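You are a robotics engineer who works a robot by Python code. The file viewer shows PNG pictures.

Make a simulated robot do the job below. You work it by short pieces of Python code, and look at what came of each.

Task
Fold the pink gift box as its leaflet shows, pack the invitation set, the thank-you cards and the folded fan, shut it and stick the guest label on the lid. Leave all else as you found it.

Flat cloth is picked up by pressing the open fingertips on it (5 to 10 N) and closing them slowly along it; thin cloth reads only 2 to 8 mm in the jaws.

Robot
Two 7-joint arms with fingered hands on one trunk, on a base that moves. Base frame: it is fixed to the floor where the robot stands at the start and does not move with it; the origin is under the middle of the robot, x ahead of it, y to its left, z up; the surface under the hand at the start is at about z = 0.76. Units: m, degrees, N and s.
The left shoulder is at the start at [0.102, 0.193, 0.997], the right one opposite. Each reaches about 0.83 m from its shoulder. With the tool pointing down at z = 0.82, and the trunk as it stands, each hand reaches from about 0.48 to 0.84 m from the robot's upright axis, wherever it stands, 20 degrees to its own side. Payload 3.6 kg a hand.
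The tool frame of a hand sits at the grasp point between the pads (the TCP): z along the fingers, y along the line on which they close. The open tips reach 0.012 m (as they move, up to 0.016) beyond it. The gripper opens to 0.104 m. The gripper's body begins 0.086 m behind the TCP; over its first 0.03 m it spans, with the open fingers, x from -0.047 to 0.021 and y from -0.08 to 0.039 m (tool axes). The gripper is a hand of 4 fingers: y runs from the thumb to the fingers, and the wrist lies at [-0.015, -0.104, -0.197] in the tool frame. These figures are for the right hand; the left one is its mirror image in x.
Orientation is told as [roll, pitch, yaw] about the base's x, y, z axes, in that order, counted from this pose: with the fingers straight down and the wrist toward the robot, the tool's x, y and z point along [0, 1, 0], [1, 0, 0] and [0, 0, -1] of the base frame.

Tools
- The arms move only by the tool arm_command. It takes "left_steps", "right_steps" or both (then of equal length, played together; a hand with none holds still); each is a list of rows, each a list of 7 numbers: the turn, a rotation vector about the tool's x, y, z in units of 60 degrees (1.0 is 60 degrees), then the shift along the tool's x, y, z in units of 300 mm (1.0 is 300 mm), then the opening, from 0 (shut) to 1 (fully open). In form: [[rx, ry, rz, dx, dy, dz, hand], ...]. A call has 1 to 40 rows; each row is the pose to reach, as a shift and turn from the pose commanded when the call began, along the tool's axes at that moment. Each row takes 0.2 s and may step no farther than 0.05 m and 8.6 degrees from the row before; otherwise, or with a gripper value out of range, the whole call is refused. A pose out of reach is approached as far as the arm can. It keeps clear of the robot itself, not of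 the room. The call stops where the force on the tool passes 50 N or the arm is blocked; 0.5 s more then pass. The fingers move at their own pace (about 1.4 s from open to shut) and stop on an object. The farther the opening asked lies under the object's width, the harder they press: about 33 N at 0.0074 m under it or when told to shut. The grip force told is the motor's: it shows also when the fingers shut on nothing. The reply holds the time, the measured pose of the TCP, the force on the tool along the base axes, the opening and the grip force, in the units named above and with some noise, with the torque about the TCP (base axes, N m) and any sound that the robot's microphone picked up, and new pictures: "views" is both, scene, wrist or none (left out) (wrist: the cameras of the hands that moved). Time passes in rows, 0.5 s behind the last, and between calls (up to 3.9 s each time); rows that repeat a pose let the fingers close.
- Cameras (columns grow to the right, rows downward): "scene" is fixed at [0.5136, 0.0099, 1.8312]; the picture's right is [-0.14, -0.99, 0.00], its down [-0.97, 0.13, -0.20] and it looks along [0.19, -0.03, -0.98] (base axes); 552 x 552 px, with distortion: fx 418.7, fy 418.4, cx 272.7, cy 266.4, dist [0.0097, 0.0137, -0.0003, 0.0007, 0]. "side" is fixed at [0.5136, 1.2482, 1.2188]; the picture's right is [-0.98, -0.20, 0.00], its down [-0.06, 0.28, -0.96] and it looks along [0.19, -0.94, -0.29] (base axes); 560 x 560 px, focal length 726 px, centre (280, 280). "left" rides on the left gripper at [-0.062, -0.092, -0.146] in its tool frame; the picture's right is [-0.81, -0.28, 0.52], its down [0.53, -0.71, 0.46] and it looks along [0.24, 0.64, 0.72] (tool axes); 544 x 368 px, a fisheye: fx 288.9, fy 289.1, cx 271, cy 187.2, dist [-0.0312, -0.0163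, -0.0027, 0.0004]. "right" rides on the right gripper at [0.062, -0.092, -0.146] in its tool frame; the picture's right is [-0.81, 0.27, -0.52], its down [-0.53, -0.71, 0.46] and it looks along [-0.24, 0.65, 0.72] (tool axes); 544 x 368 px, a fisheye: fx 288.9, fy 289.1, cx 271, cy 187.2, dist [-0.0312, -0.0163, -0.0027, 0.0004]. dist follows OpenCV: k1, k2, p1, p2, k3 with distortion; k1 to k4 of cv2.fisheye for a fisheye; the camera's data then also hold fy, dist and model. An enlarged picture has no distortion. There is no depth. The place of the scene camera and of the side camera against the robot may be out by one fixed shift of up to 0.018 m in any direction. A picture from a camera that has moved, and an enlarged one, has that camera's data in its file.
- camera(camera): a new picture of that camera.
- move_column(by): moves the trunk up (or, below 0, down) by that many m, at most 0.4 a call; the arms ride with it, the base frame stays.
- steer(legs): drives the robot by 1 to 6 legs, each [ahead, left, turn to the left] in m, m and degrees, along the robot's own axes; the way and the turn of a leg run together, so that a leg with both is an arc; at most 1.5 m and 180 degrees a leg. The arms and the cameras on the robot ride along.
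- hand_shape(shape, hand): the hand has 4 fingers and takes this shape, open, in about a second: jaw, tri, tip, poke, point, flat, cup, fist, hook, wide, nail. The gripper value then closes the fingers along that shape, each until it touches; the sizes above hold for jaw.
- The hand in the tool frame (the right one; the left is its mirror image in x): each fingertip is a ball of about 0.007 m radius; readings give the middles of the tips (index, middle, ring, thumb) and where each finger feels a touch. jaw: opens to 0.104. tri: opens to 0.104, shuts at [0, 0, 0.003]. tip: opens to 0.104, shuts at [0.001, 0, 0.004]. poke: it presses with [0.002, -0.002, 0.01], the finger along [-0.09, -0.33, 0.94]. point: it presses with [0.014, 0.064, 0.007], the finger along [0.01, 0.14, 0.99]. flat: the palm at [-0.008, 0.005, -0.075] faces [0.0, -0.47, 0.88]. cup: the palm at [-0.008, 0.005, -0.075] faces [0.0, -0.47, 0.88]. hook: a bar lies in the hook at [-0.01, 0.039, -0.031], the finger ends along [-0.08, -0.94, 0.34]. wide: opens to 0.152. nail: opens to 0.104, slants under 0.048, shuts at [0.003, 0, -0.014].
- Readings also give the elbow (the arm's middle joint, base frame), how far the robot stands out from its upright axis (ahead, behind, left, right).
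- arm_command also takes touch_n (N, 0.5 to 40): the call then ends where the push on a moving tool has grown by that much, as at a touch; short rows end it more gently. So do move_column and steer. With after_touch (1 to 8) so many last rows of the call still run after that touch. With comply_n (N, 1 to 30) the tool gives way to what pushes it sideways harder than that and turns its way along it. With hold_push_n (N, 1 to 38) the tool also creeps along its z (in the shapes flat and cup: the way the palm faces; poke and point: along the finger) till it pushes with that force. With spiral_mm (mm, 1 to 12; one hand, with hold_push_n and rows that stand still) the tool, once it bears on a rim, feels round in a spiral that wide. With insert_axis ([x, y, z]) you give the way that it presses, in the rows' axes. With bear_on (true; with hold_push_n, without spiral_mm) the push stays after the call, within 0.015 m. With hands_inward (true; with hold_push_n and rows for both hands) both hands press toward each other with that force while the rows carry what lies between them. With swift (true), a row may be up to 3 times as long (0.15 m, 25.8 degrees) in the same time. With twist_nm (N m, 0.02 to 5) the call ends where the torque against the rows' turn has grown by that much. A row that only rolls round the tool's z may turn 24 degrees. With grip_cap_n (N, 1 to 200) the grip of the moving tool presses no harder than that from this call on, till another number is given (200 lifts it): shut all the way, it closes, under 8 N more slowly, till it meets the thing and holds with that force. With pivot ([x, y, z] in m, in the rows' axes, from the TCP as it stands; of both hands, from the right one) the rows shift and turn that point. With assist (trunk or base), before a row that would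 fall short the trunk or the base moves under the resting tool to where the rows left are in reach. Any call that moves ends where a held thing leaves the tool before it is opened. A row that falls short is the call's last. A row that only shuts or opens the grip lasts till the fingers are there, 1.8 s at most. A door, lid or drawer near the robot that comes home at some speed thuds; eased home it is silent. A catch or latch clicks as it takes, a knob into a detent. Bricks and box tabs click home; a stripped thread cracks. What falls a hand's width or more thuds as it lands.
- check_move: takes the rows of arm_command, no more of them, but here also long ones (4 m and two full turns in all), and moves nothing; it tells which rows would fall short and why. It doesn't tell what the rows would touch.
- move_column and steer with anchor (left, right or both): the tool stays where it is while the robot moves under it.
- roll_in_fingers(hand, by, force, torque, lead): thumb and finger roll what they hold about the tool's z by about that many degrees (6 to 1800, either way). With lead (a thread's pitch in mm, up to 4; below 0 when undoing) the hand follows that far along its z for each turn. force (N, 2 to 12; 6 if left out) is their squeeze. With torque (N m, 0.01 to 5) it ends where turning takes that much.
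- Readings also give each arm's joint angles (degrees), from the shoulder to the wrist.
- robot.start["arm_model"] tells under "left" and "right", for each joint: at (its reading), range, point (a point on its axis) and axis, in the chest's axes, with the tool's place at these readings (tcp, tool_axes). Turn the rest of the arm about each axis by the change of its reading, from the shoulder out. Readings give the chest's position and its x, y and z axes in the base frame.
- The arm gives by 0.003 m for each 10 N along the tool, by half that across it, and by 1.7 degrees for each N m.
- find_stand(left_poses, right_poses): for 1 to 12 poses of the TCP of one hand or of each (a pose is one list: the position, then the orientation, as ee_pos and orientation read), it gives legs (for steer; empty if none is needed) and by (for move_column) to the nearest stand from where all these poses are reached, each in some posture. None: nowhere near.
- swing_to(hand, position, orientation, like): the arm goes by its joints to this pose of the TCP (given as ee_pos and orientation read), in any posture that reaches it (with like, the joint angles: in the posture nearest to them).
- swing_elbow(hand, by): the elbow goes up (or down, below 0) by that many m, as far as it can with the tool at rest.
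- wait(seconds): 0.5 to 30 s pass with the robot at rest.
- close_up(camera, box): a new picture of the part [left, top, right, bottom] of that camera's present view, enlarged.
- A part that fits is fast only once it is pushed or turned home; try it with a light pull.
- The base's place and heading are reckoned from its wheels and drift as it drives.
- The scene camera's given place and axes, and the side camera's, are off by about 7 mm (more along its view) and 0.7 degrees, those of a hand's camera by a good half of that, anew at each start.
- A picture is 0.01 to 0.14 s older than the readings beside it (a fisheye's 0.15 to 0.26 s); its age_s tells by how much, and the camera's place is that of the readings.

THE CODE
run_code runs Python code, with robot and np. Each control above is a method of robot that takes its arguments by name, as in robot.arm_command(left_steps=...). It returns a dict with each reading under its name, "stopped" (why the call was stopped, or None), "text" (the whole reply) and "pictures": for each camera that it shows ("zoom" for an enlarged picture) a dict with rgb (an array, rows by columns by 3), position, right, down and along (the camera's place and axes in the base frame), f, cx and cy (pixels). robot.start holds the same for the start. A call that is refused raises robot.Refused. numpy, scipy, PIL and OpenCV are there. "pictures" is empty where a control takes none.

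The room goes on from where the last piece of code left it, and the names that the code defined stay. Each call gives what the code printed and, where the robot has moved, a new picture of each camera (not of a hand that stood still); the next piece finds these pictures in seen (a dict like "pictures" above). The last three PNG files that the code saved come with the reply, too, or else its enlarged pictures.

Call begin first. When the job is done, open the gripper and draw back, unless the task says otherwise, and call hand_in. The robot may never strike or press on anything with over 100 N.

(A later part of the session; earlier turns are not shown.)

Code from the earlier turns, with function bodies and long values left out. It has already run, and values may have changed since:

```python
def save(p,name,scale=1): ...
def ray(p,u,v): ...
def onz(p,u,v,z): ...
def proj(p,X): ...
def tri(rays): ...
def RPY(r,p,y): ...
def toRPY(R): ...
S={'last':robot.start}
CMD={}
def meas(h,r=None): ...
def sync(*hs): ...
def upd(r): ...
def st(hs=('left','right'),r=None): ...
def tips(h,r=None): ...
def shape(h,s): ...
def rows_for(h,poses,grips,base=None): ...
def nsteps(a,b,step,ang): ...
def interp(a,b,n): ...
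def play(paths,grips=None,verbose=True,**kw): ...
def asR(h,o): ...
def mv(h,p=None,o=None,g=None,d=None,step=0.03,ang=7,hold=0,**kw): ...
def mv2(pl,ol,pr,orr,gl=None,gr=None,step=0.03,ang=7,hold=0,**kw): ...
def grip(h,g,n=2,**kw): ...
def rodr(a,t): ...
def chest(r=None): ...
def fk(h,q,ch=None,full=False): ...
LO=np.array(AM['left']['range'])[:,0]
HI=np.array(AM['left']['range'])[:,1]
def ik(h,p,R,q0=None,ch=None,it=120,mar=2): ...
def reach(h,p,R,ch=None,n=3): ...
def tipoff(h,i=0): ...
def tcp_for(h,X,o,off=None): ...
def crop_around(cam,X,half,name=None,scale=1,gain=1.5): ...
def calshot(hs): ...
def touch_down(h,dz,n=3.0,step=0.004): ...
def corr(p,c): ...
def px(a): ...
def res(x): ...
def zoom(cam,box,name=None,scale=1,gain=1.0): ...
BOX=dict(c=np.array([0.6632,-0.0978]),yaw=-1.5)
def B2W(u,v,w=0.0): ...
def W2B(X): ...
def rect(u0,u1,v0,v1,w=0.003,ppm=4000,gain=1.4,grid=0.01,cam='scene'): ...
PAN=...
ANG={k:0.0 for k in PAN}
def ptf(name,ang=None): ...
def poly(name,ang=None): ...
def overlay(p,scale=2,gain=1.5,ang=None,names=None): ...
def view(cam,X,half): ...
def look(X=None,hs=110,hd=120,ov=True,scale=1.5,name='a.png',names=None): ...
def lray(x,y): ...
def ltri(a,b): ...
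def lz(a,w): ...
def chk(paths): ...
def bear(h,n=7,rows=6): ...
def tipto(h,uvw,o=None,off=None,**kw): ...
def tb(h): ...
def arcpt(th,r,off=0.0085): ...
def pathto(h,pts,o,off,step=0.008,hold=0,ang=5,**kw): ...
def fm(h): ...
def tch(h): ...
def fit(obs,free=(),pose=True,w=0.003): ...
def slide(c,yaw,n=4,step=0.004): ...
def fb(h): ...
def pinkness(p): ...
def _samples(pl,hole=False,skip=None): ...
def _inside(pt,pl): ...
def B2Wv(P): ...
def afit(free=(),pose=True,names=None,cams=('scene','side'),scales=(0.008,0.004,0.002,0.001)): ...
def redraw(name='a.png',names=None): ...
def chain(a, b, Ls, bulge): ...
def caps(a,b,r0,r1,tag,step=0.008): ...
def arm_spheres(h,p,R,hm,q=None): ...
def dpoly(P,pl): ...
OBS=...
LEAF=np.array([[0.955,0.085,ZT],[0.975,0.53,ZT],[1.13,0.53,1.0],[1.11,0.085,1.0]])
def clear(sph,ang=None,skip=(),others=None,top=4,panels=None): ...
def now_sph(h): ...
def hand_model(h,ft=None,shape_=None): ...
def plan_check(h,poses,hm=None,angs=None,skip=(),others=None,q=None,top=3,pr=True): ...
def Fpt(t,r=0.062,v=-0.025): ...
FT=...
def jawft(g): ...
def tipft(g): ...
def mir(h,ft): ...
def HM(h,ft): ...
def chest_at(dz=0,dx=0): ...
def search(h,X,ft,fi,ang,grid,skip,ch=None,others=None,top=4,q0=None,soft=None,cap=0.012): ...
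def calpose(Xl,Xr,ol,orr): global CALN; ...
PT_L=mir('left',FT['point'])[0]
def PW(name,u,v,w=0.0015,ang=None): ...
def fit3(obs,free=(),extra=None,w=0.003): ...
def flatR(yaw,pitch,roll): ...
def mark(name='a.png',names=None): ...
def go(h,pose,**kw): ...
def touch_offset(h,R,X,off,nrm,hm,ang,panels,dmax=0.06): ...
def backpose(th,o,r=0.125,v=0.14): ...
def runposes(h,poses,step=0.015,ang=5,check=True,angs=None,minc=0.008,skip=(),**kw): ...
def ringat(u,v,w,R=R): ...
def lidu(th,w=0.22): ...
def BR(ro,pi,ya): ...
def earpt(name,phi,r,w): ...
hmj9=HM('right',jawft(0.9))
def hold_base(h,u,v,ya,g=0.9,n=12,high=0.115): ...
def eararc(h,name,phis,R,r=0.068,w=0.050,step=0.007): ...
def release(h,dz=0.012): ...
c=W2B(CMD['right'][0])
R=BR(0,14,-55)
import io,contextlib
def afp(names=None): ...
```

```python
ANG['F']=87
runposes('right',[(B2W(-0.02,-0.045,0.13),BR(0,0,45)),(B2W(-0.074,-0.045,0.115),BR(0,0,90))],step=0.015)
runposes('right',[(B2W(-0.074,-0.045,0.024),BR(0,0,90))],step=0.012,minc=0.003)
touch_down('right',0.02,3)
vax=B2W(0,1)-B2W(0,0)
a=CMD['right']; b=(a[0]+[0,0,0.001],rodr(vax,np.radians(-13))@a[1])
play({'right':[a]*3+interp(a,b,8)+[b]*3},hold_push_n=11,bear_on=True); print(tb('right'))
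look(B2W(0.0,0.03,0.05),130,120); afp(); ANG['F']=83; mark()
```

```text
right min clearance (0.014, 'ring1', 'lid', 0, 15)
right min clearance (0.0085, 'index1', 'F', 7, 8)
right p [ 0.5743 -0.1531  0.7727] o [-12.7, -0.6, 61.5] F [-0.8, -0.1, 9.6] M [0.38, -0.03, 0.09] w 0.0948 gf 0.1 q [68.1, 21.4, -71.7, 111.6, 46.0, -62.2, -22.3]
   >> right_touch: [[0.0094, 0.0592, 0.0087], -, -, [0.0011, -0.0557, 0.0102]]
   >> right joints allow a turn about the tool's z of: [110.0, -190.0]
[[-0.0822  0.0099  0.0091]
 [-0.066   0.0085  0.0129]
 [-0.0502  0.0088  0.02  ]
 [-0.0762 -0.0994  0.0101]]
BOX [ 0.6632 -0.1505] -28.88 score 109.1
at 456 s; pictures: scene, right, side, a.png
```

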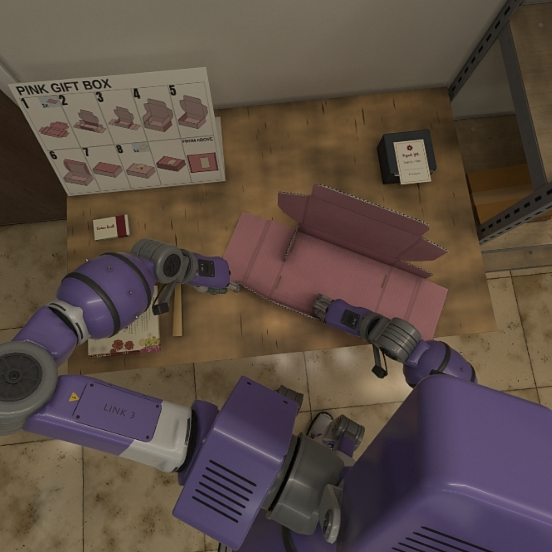

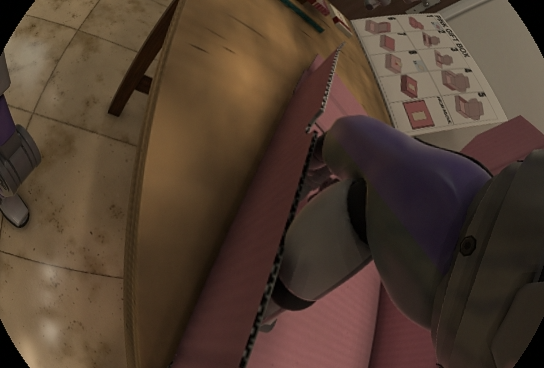

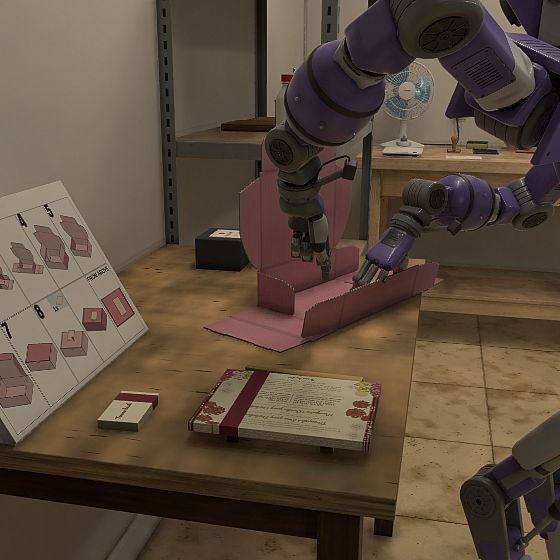

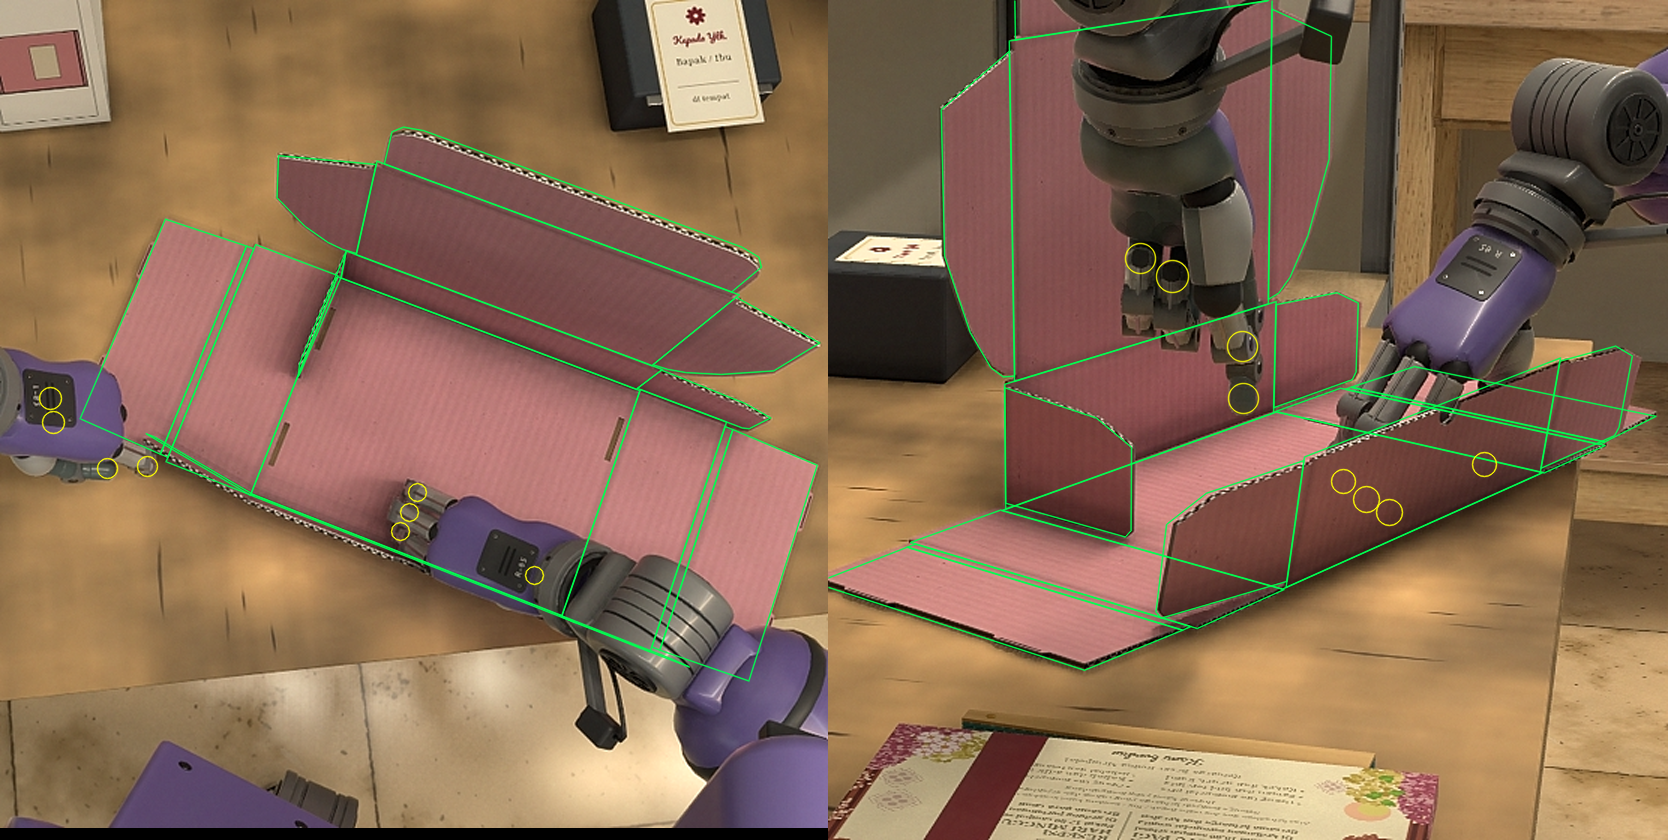

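```python
def eararc(h,name,phis,R,r=0.068,w=0.050,step=0.005,lim=3.0):
    off=mir(h,FT['point'])[0]
    r_=runposes(h,[(earpt(name,p,r,w)[0]-R@off,R) for p in phis],step=step,check=False,hold=2,touch_n=lim)
    if r_['stopped']: st(h); raise RuntimeError('force stop')
ANG['F']=82; ANG['eFL']=10
R=BR(0,14,-55)
X0,_=earpt('eFL',-6,0.068,0.050)
runposes('left',[(X0+[0,0,0.05]-R@PT_L,R),(X0-R@PT_L,R)],minc=0.003,step=0.012)
for ps in ([6,16,26,36,48],[60,72,84,96],[108,118,128]):
    eararc('left','eFL',ps,R); print(ps[-1],fb('left'),tch('left'))
eararc('left','eFL',[116,100,86,72,60],R,step=0.01)
ANG['eFL']=89
look(B2W(0.0,0.05,0.05),120,120)
```

```text
left min clearance (0.0071, 'index1', 'eFL', 7, 8)
48 [-0.3  0.4  0. ] [[-0.0129, 0.0673, -0.019], None, None, None]
96 [-0.   0.6  0.2] [[-0.0191, 0.067, -0.0181], None, None, None]
128 [0.5 0.5 0.2] [[-0.0206, 0.0653, 0.001], None, None, None]
at 472 s; pictures: scene, left, side, a.png
```

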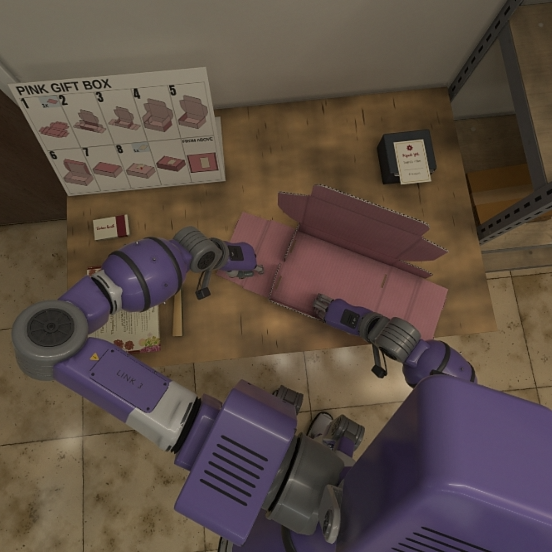

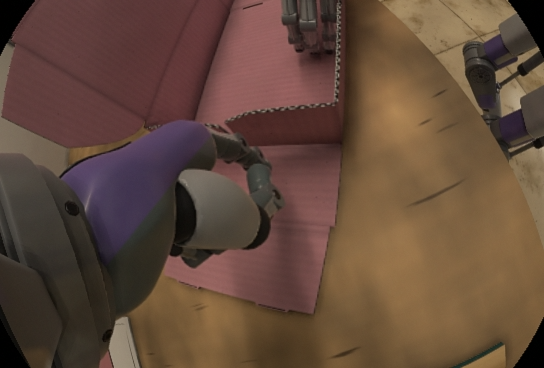

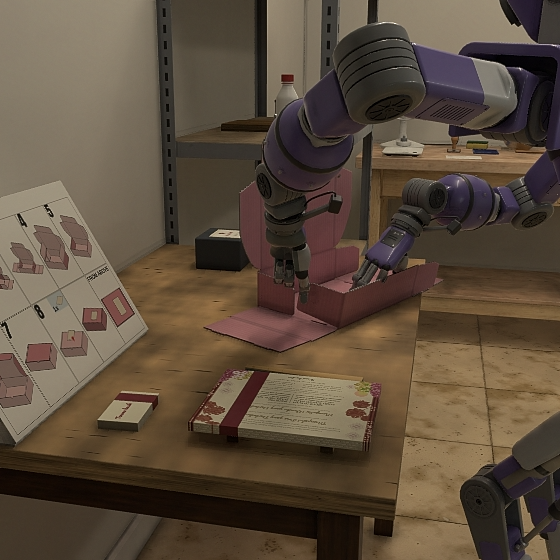

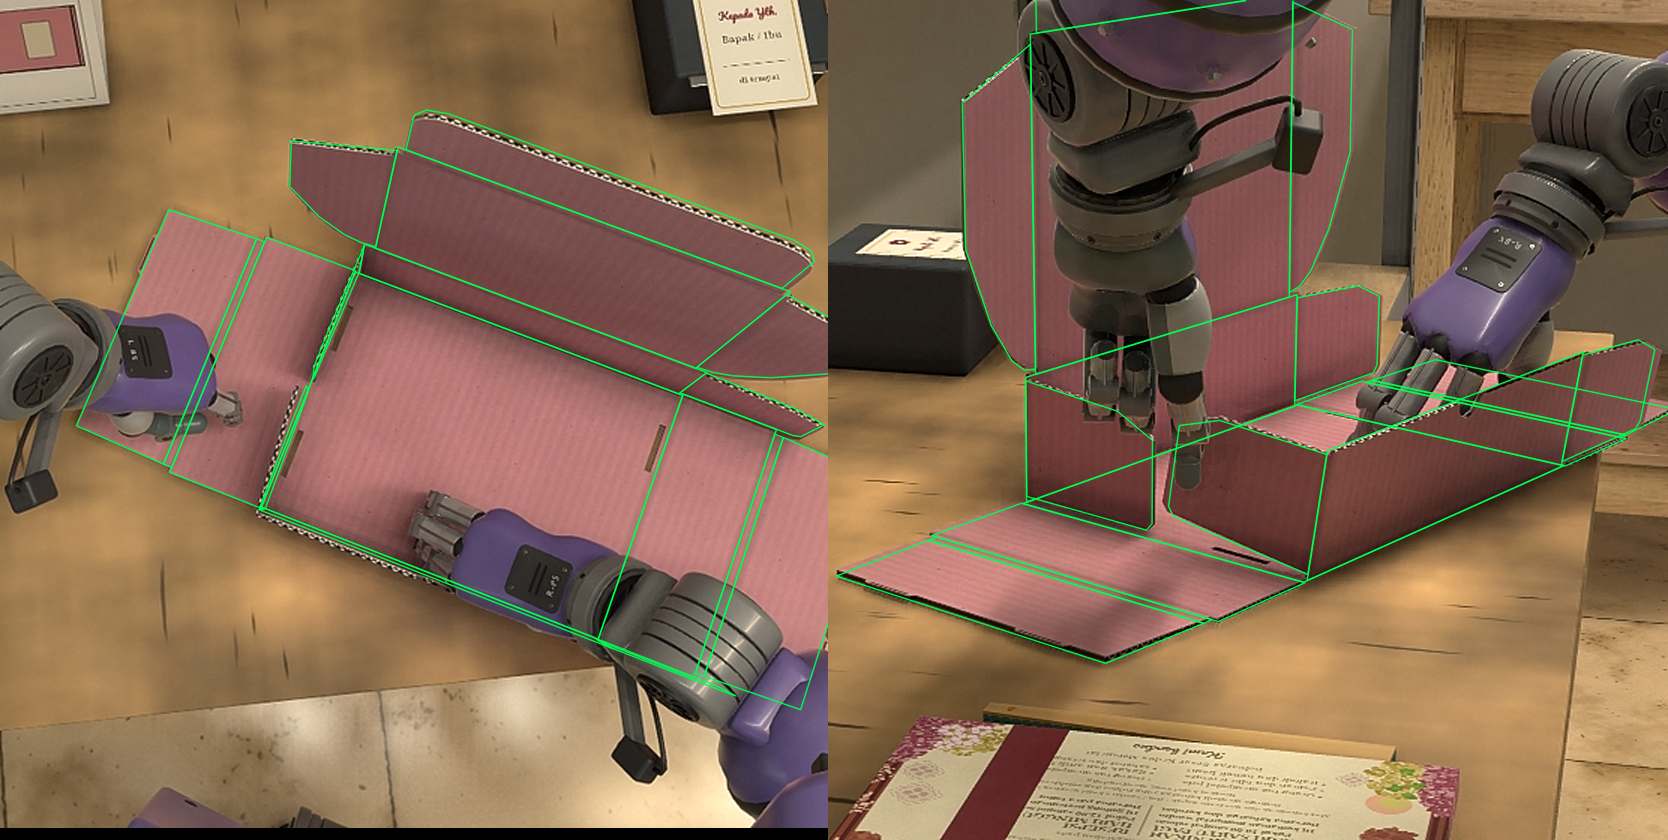

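```python
import time, inspect
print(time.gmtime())
st()
print(BOX, ANG)
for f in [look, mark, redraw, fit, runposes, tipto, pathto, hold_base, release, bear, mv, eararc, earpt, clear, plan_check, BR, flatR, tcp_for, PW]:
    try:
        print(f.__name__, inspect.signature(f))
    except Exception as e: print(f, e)
look(B2W([0,0,0.03]))
```

```text
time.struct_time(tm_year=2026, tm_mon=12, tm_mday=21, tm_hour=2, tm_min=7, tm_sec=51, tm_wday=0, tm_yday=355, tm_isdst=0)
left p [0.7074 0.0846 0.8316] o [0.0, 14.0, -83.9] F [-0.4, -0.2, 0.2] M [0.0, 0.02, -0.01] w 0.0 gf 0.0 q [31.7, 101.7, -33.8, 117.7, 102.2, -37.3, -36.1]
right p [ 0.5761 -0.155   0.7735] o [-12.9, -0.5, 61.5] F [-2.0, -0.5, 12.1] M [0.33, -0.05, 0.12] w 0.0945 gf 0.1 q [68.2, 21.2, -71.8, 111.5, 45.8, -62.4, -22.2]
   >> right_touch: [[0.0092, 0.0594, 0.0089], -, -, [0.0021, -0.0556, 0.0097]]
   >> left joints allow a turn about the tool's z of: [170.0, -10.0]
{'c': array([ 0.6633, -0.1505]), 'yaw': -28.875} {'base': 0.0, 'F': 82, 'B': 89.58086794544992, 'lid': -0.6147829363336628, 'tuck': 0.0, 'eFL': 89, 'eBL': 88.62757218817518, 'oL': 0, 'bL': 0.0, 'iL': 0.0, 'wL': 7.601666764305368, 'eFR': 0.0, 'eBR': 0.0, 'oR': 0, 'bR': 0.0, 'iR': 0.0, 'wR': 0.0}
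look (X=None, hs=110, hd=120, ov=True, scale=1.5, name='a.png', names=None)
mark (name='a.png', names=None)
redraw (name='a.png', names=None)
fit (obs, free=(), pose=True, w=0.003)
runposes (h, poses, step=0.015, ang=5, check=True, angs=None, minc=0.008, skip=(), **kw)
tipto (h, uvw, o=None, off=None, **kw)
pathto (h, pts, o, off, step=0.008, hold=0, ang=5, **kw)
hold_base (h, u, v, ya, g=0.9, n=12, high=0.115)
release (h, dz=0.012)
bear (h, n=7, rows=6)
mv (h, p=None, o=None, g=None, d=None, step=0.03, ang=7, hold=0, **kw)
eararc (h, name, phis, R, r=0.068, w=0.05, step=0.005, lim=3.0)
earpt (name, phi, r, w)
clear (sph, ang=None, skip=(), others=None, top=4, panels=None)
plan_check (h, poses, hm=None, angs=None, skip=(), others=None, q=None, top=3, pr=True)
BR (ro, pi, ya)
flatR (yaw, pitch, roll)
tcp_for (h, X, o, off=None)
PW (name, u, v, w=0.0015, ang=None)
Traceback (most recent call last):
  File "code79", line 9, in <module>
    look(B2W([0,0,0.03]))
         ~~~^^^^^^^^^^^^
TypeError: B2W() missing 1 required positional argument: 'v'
at 472 s; pictures: none, as the robot has not moved
```

```python
print(PAN)
print(FT)
look(B2W(0,0,0.03))
```

```text
{'base': (None, None, None, [(-0.097, -0.1315), (-0.097, 0.1315), (0.097, 0.1315), (0.097, -0.1315)]), 'F': ('base', (-0.097, 0), (-1, 0), [(-0.097, -0.1283), (-0.17, -0.1283), (-0.17, 0.1283), (-0.097, 0.1283)]), 'B': ('base', (0.097, 0), (1, 0), [(0.097, -0.1283), (0.17, -0.1283), (0.17, 0.1283), (0.097, 0.1283)]), 'lid': ('B', (0.17, 0), (1, 0), [(0.17, -0.12), (0.3595, -0.12), (0.3595, 0.12), (0.17, 0.12)]), 'tuck': ('lid', (0.3595, 0), (1, 0), [(0.3595, -0.115), (0.41, -0.115), (0.422, -0.109), (0.427, -0.097), (0.427, 0.097), (0.422, 0.109), (0.41, 0.115), (0.3595, 0.115)]), 'eFL': ('F', (0, 0.1283), (0, 1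), [(-0.1005, 0.1283), (-0.1005, 0.217), (-0.105, 0.221), (-0.152, 0.221), (-0.1635, 0.196), (-0.168, 0.1283)]), 'eBL': ('B', (0, 0.1283), (0, 1), [(0.1005, 0.1283), (0.1005, 0.217), (0.105, 0.221), (0.152, 0.221), (0.1635, 0.196), (0.168, 0.1283)]), 'oL': ('base', (0, 0.1315), (0, 1), [(-0.098, 0.1315), (-0.098, 0.2047), (0.098, 0.2047), (0.098, 0.1315)]), 'bL': ('oL', (0, 0.2047), (0, 1), [(-0.094, 0.2047), (-0.094, 0.2113), (0.094, 0.2113), (0.094, 0.2047)]), 'iL': ('bL', (0, 0.2113), (0, 1), [(-0.094, 0.2113), (-0.091, 0.283), (0.091, 0.283), (0.094, 0.2113)]), 'wL': ('lid', (0, 0.12), (0, 1), [(0.173, 0.12), (0.175, 0.131), (0.183, 0.143), (0.207, 0.162), (0.253, 0.184), (0.331, 0.184), (0.354, 0.12)]), 'eFR': ('F', (0, -0.1283), (0, -1), [(-0.1005, -0.1283), (-0.1005, -0.217), (-0.105, -0.221), (-0.152, -0.221), (-0.1635, -0.196), (-0.168, -0.1283)]), 'eBR': ('B', (0, -0.1283), (0, -1), [(0.1005, -0.1283), (0.1005, -0.217), (0.105, -0.221), (0.152, -0.221), (0.1635, -0.196), (0.168, -0.1283)]), 'oR': ('base', (0, -0.1315), (0, -1), [(-0.098, -0.1315), (-0.098, -0.2047), (0.098, -0.2047), (0.098, -0.1315)]), 'bR': ('oR', (0, -0.2047), (0, -1), [(-0.094, -0.2047), (-0.094, -0.2113), (0.094, -0.2113), (0.094, -0.2047)]), 'iR': ('bR', (0, -0.2113), (0, -1), [(-0.094, -0.2113), (-0.091, -0.283), (0.091, -0.283), (0.094, -0.2113)]), 'wR': ('lid', (0, -0.12), (0, -1), [(0.173, -0.12), (0.175, -0.131), (0.183, -0.143), (0.207, -0.162), (0.253, -0.184), (0.331, -0.184), (0.354, -0.12)])}
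{'point': array([[ 0.0136,  0.0635,  0.    ],
       [-0.0098, -0.0072, -0.0575],
       [-0.0255, -0.0093, -0.0625],
       [ 0.0175,  0.03  , -0.027 ]]), 'poke': array([[ 0.0016,  0.    ,  0.0031],
       [-0.0101, -0.003 , -0.0478],
       [-0.0246, -0.0087, -0.0545],
       [ 0.0061, -0.0028, -0.0411]]), 'flat': array([[ 0.0118,  0.0954, -0.0252],
       [-0.0114,  0.1061, -0.0186],
       [-0.0321,  0.0978, -0.0241],
       [ 0.039 ,  0.0568, -0.047 ]])}
at 472 s; pictures: a.png
```

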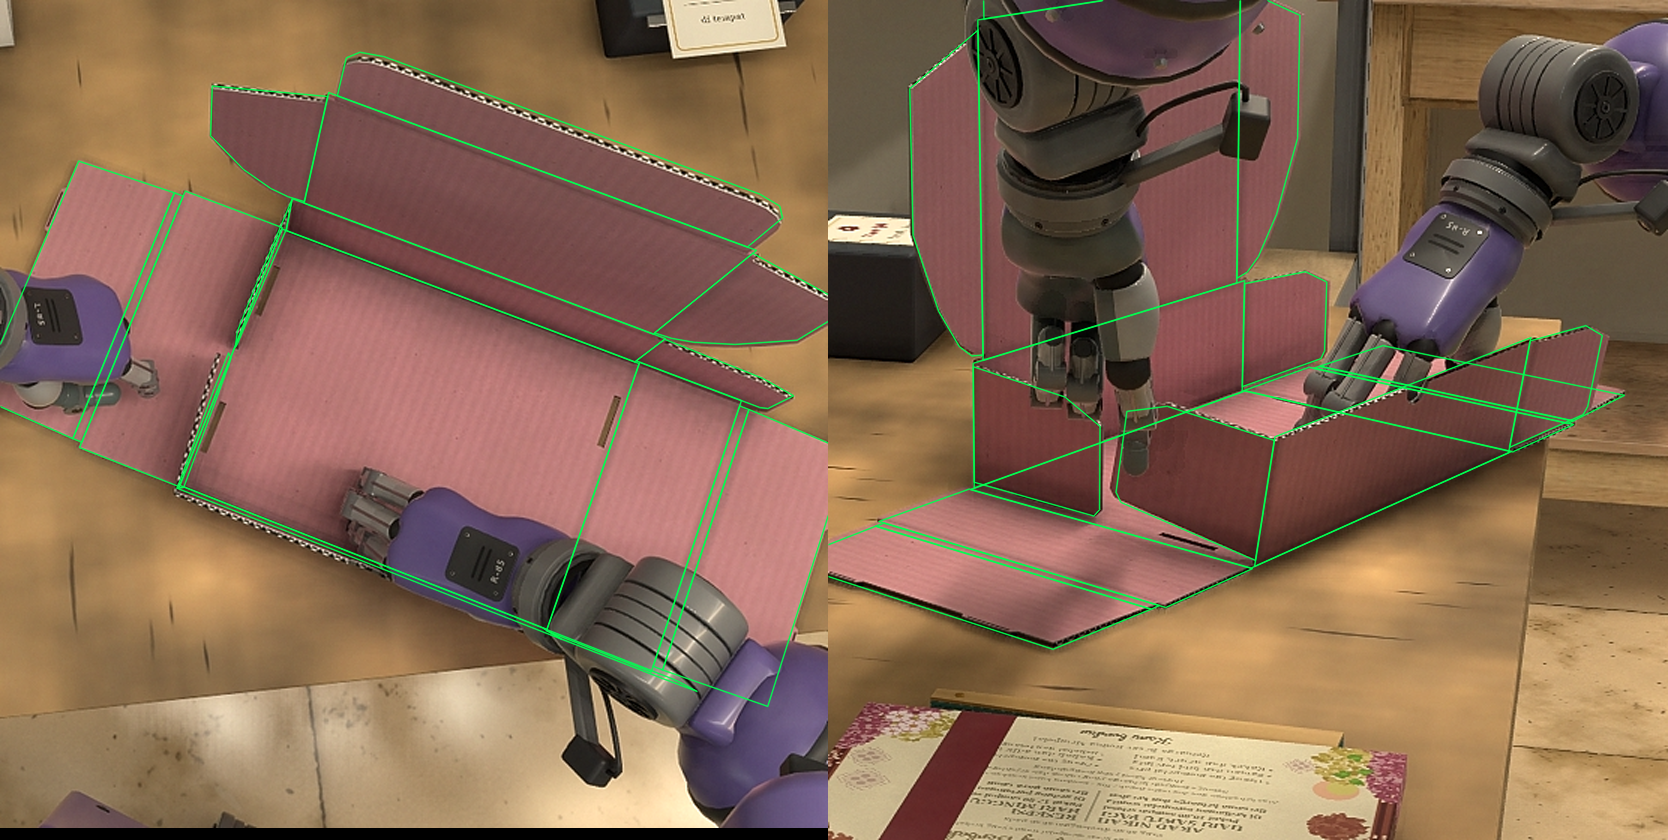

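```python
print(OBS, LEAF)
zoom('scene',[0,0,552,552],'b.png',2)
```

```text
{'table': ([0.497, -0.53, 0.66], [1.2, 0.56, 0.7592]), 'disp': ([0.872, -0.455, 0.7592], [1.01, -0.325, 0.837]), 'inv': ([0.548, 0.285, 0.7592], [0.777, 0.467, 0.791]), 'cards': ([0.846, 0.352, 0.7592], [0.91, 0.447, 0.774]), 'fan': ([0.57, 0.22, 0.7592], [0.77, 0.255, 0.775]), 'post': ([0.705, -0.66, 0], [0.765, -0.575, 1.8]), 'shelf': ([0.72, -1.2, 0], [1.2, -0.59, 1.8])} [[0.955  0.085  0.7592]
 [0.975  0.53   0.7592]
 [1.13   0.53   1.    ]
 [1.11   0.085  1.    ]]
at 472 s; pictures: b.png
```

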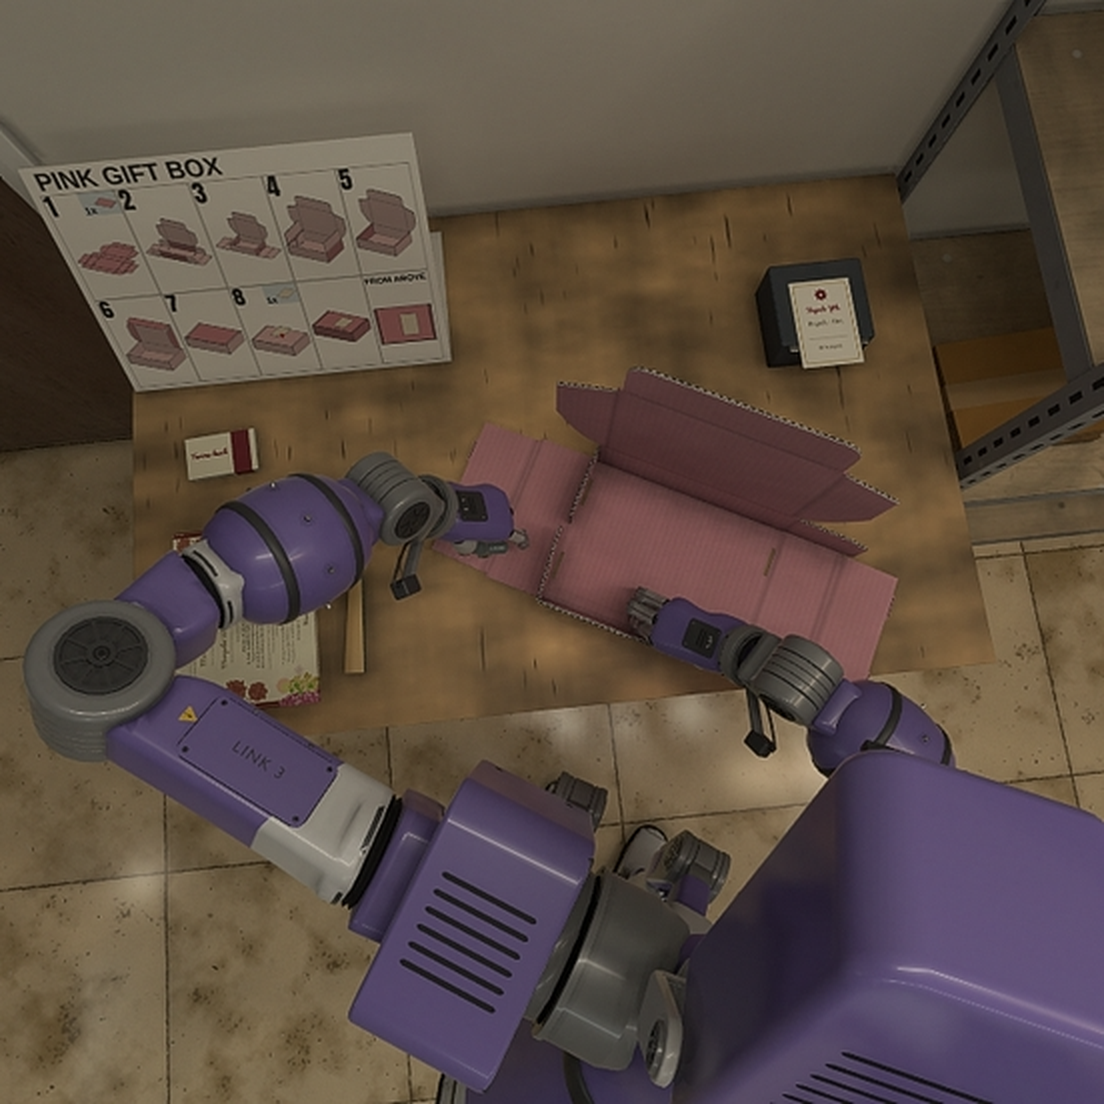

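```python
print(S['last']['text'])
print([k for k in S['last']])
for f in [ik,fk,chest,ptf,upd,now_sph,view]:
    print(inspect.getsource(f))
print([ (j['range']) for j in robot.start['arm_model']['right']['joints']] if 'joints' in robot.start['arm_model']['right'] else robot.start['arm_model']['right'])
zoom('side',[0,0,560,560],'b.png',2)
```

```text
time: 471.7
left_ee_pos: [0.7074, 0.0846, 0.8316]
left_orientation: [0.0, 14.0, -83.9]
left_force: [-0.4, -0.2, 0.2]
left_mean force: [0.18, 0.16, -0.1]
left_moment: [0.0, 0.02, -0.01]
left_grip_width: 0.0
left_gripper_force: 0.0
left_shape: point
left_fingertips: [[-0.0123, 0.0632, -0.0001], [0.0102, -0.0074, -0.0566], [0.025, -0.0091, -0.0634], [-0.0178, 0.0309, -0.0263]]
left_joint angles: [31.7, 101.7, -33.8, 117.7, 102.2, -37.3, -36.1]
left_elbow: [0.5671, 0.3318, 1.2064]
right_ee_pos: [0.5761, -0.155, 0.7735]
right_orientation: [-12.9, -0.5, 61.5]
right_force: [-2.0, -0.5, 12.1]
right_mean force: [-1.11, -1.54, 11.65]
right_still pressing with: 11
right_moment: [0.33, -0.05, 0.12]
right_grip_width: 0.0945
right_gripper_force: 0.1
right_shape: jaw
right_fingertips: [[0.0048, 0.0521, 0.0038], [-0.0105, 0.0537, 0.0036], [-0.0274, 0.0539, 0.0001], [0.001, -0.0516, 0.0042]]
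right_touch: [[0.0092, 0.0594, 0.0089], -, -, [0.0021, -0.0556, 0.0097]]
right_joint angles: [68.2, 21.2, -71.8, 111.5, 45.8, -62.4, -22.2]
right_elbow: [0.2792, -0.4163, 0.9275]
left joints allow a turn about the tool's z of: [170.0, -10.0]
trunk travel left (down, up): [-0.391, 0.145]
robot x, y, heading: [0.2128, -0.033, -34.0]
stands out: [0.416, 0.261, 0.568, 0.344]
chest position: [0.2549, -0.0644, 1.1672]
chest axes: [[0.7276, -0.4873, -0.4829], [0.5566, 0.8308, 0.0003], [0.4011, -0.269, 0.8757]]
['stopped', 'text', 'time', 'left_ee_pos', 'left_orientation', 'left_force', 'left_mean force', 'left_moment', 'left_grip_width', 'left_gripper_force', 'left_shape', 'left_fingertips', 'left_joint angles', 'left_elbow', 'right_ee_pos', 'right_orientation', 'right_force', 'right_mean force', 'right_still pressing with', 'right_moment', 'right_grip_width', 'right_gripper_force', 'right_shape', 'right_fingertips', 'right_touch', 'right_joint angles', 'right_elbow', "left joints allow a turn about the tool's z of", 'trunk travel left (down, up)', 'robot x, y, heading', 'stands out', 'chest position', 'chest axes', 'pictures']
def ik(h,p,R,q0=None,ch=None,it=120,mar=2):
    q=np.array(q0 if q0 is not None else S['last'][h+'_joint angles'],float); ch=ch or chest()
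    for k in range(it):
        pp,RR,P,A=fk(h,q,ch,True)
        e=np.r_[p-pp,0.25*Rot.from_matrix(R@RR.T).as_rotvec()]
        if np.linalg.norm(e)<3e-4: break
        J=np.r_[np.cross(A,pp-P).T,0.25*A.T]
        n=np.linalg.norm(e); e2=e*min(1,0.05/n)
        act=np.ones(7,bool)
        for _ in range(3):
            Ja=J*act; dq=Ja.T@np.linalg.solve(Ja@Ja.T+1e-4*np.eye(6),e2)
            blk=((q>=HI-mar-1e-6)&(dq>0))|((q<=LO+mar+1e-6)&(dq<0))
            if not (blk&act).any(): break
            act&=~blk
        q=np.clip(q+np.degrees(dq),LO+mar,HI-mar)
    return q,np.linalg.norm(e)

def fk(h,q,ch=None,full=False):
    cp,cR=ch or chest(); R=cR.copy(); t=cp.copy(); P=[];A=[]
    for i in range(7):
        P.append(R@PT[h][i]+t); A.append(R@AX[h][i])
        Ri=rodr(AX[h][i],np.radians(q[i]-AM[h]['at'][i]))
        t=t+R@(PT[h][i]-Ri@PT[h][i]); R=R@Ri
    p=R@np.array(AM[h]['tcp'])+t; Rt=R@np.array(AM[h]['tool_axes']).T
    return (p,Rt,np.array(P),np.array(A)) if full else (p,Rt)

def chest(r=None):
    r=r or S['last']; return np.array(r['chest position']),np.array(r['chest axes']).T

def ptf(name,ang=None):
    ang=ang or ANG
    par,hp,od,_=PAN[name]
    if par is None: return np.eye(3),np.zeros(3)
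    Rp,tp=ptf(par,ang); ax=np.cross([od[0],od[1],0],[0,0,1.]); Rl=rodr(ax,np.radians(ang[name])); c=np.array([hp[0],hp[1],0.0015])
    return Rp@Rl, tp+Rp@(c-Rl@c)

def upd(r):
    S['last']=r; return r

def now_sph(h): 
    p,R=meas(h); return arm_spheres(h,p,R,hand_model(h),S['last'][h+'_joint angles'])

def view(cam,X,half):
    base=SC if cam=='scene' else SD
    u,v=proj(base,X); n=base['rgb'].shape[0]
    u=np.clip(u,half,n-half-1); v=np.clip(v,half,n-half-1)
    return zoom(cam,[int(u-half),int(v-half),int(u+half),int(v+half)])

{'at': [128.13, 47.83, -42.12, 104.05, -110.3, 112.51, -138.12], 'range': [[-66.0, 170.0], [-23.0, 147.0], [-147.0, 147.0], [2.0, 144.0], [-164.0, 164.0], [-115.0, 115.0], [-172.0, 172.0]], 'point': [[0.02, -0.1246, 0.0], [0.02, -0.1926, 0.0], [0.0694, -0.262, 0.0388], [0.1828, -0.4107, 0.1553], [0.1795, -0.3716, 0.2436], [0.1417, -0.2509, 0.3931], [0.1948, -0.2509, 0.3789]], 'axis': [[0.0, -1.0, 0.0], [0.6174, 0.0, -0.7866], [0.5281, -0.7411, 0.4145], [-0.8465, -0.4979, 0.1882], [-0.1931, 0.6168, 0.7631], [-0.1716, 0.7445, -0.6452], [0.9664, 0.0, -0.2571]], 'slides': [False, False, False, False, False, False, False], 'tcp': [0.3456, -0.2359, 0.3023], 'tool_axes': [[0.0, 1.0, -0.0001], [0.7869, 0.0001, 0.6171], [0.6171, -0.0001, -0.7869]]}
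at 472 s; pictures: b.png
```

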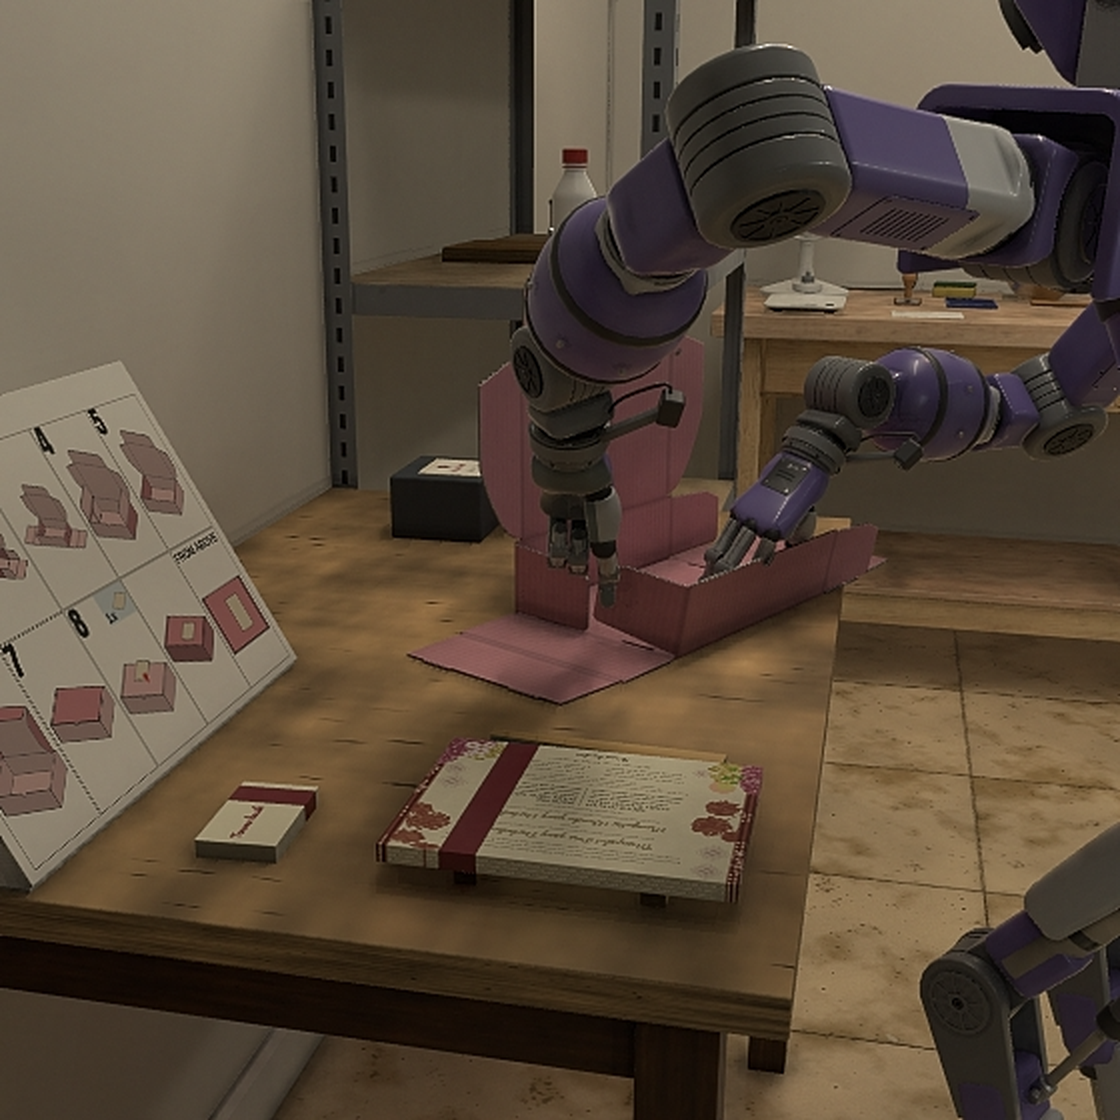

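```python
def chest_at(x,y,hd,dz=0):
    cp,cR=chest(); x0,y0,h0=S['last']['robot x, y, heading']
    Rz=rodr(np.array([0,0,1.]),np.radians(hd-h0))
    return Rz@(cp-[x0,y0,0])+[x,y,dz], Rz@cR
def best_ik(h,p,R,ch,seeds):
    best=None
    for s in seeds:
        q,e=ik(h,p,R,s,ch,it=60,mar=3)
        if e<1e-3:
            m=min((q-LO).min(),(HI-q).min())
            if best is None or m>best[0]: best=(m,q)
    return best
print(LO,HI)
def pose_tip(h,uvw,R,off): return (B2W(*uvw)-R@off,R)
Rr=BR(0,14,55); offp=FT['point'][0]
earposes=[(earpt(n,p,0.068,0.05)[0]-Rr@offp,Rr) for n in ('eFR','eBR') for p in (0,60,129)]
rollposes=[pose_tip('right',(0,-0.225,0.09),BR(0,-55,90),jawft(0.2)[1]),pose_tip('right',(0,-0.14,0.13),BR(0,-40,90),jawft(0.6)[1]),pose_tip('right',(0,-0.075,0.085),BR(0,-15,90),jawft(0.8)[1]),pose_tip('right',(0,-0.115,0.035),BR(0,5,90),jawft(0.2)[1])]
holdposes=[(B2W(-0.074,0.045,0.014),BR(13,0,-90)),(B2W(-0.0,0.05,0.014),BR(0,0,-90))]
seedsR=[[31.7,101.7,-33.8,117.7,102.2,-37.3,-36.1],[68.2,21.2,-71.8,111.5,45.8,-62.4,-22.2],[60,60,-60,100,70,-50,-30]]
t0=time.time()
for (x,y,hd) in [(0.213,-0.033,-34),(0.22,0.05,-24),(0.22,0.12,-24),(0.22,0.12,-10),(0.22,0.2,-24),(0.22,0.05,-10),(0.22,0.2,-35),(0.18,0.1,-15)]:
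    ch=chest_at(x,y,hd); print((x,y,hd))
    for nm,h,ps in (('ear','right',earposes),('roll','right',rollposes),('hold','left',holdposes)):
        res=[best_ik(h,p,R,ch,seedsR) for p,R in ps]
        print('  ',nm,[None if r is None else int(r[0]) for r in res], [None if r is None else r[1].round(0).astype(int).tolist() for r in (res[0],res[-1])])
print(time.time()-t0)
```

```text
[ -66.  -23. -147.    2. -164. -115. -172.] [170. 147. 147. 144. 164. 115. 172.]
(0.213, -0.033, -34)
   ear [5, 18, 22, 38, 36, 33] [[66, 54, -59, 138, 54, -78, 13], [81, 24, -63, 101, 55, -81, 5]]
   roll [26, 47, 44, 43] [[55, 36, -35, 73, 138, -79, -100], [80, 26, -66, 97, 74, -71, -35]]
   hold [19, 44] [[59, 75, -63, 124, 79, -36, -51], [68, 60, -58, 100, 97, -59, -62]]
(0.22, 0.05, -24)
   ear [8, 18, 18, 43, 40, 38] [[58, 83, -54, 136, 67, -55, 3], [78, 46, -57, 105, 65, -75, -1]]
   roll [12, 30, 45, 43] [[55, 50, -36, 60, 152, -89, -110], [76, 47, -59, 100, 84, -68, -44]]
   hold [30, 48] [[69, 45, -66, 113, 68, -54, -43], [79, 32, -63, 84, 87, -67, -57]]
(0.22, 0.12, -24)
   ear [19, 29, 26, 42, 45, 42] [[59, 88, -53, 124, 81, -50, -15], [79, 51, -55, 96, 72, -72, -14]]
   roll [3, 29, 48, 45] [[77, 41, -55, 18, 156, -112, -119], [77, 51, -57, 90, 92, -70, -57]]
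   hold [39, 42] [[73, 33, -67, 104, 64, -57, -40], [83, 20, -64, 72, 85, -67, -57]]
(0.22, 0.12, -10)
   ear [14, 22, 17, 51, 43, 37] [[28, 119, -51, 129, 97, -10, -21], [63, 74, -46, 106, 78, -61, -9]]
   roll [8, 10, 38, 43] [[45, 57, -21, 38, 155, -107, -116], [64, 73, -52, 100, 101, -57, -58]]
   hold [38, 20] [[78, 15, -73, 92, 68, -59, -48], [88, -2, -68, 51, 86, -70, -68]]
(0.22, 0.2, -24)
   ear [35, 45, 38, 36, 43, 43] [[59, 88, -51, 109, 95, -52, -35], [82, 52, -54, 82, 79, -72, -29]]
   roll [None, 14, 37, 40] [None, [81, 51, -56, 74, 97, -75, -73]]
   hold [41, 26] [[77, 18, -68, 91, 62, -58, -40], [88, 3, -64, 50, 84, -66, -62]]
(0.22, 0.05, -10)
   ear [3, 11, 9, 48, 31, 28] [[37, 111, -54, 141, 54, -24, 23], [67, 69, -51, 116, 69, -64, 5]]
   roll [3, 7, 35, 33] [[24, 61, -12, 68, 161, -87, -116], [65, 69, -54, 110, 90, -56, -42]]
   hold [41, 34] [[63, 21, -54, 102, 63, -73, -57], [85, 12, -69, 68, 88, -71, -65]]
(0.22, 0.2, -35)
   ear [41, 41, 40, None, 39, 40] [[72, 68, -53, 103, 85, -67, -34], [89, 34, -58, 70, 75, -75, -34]]
   roll [None, None, 31, 35] [None, [89, 32, -61, 62, 93, -79, -76]]
   hold [43, 44] [[73, 32, -64, 100, 60, -56, -33], [83, 21, -61, 67, 83, -65, -53]]
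(0.18, 0.1, -15)
   ear [17, 27, 25, 45, 49, 45] [[51, 96, -51, 127, 79, -41, -6], [76, 57, -53, 97, 72, -69, -9]]
   roll [10, 17, 47, 49] [[62, 50, -35, 35, 153, -103, -114], [74, 57, -55, 92, 93, -66, -54]]
   hold [46, 27] [[79, 24, -69, 91, 73, -58, -54], [89, 5, -66, 49, 89, -71, -72]]
1.9653804302215576
at 472 s; pictures: none, as the robot has not moved
```

```python
sync()
runposes('left',[(CMD['left'][0]+[0,0,0.11],CMD['left'][1])],minc=0.003)
shape('left','jaw')
# unroll right hand while still pressing, then release
p=CMD['right'][0]
r=play({'right':interp(CMD['right'],(p,BR(0,0,90)),6)},hold_push_n=10)
release('right')
print(tb('right'))
ANG['F']=87
runposes('right',[(B2W(-0.05,-0.045,0.03),BR(0,0,90)),(B2W(-0.05,-0.045,0.13),BR(0,0,90))],minc=-0.005)
st()
look()
```

```text
left min clearance (0.026, 'index1', 'eFL', 0, 8)
right p [ 0.5783 -0.155   0.7746] o [-0.6, -0.3, 60.5] F [1.5, -2.3, 12.4] M [0.45, -0.35, -0.06] w 0.0932 gf 0.1 q [70.9, 18.6, -69.0, 103.1, 60.6, -65.9, -24.8]
   >> right_touch: [-, [-0.0079, 0.0563, 0.012], -, [0.0004, -0.052, 0.0114]]
   >> right joints allow a turn about the tool's z of: [140.0, -160.0]
[[-0.0808  0.0063  0.0161]
 [-0.0637  0.0059  0.015 ]
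 [-0.0473  0.0068  0.0198]
 [-0.0764 -0.1008  0.0183]]
right min clearance (0.0101, 'middle2', 'base', 0, 9)
left p [0.7055 0.0843 0.9443] o [-0.1, 14.0, -83.9] F [0.0, -0.3, 0.1] M [0.0, 0.02, -0.03] w 0.0979 gf 0.1 q [44.5, 114.2, -32.5, 121.9, 119.3, -46.6, -40.4]
right p [ 0.5965 -0.1645  0.8877] o [0.2, -0.2, 61.2] F [-0.6, -0.1, 0.1] M [0.02, 0.0, -0.01] w 0.0944 gf 0.1 q [82.4, 15.8, -61.7, 106.6, 70.8, -78.0, -18.6]
   >> right joints allow a turn about the tool's z of: [90.0, -160.0]
at 481 s; pictures: scene, right, left, side, a.png
```

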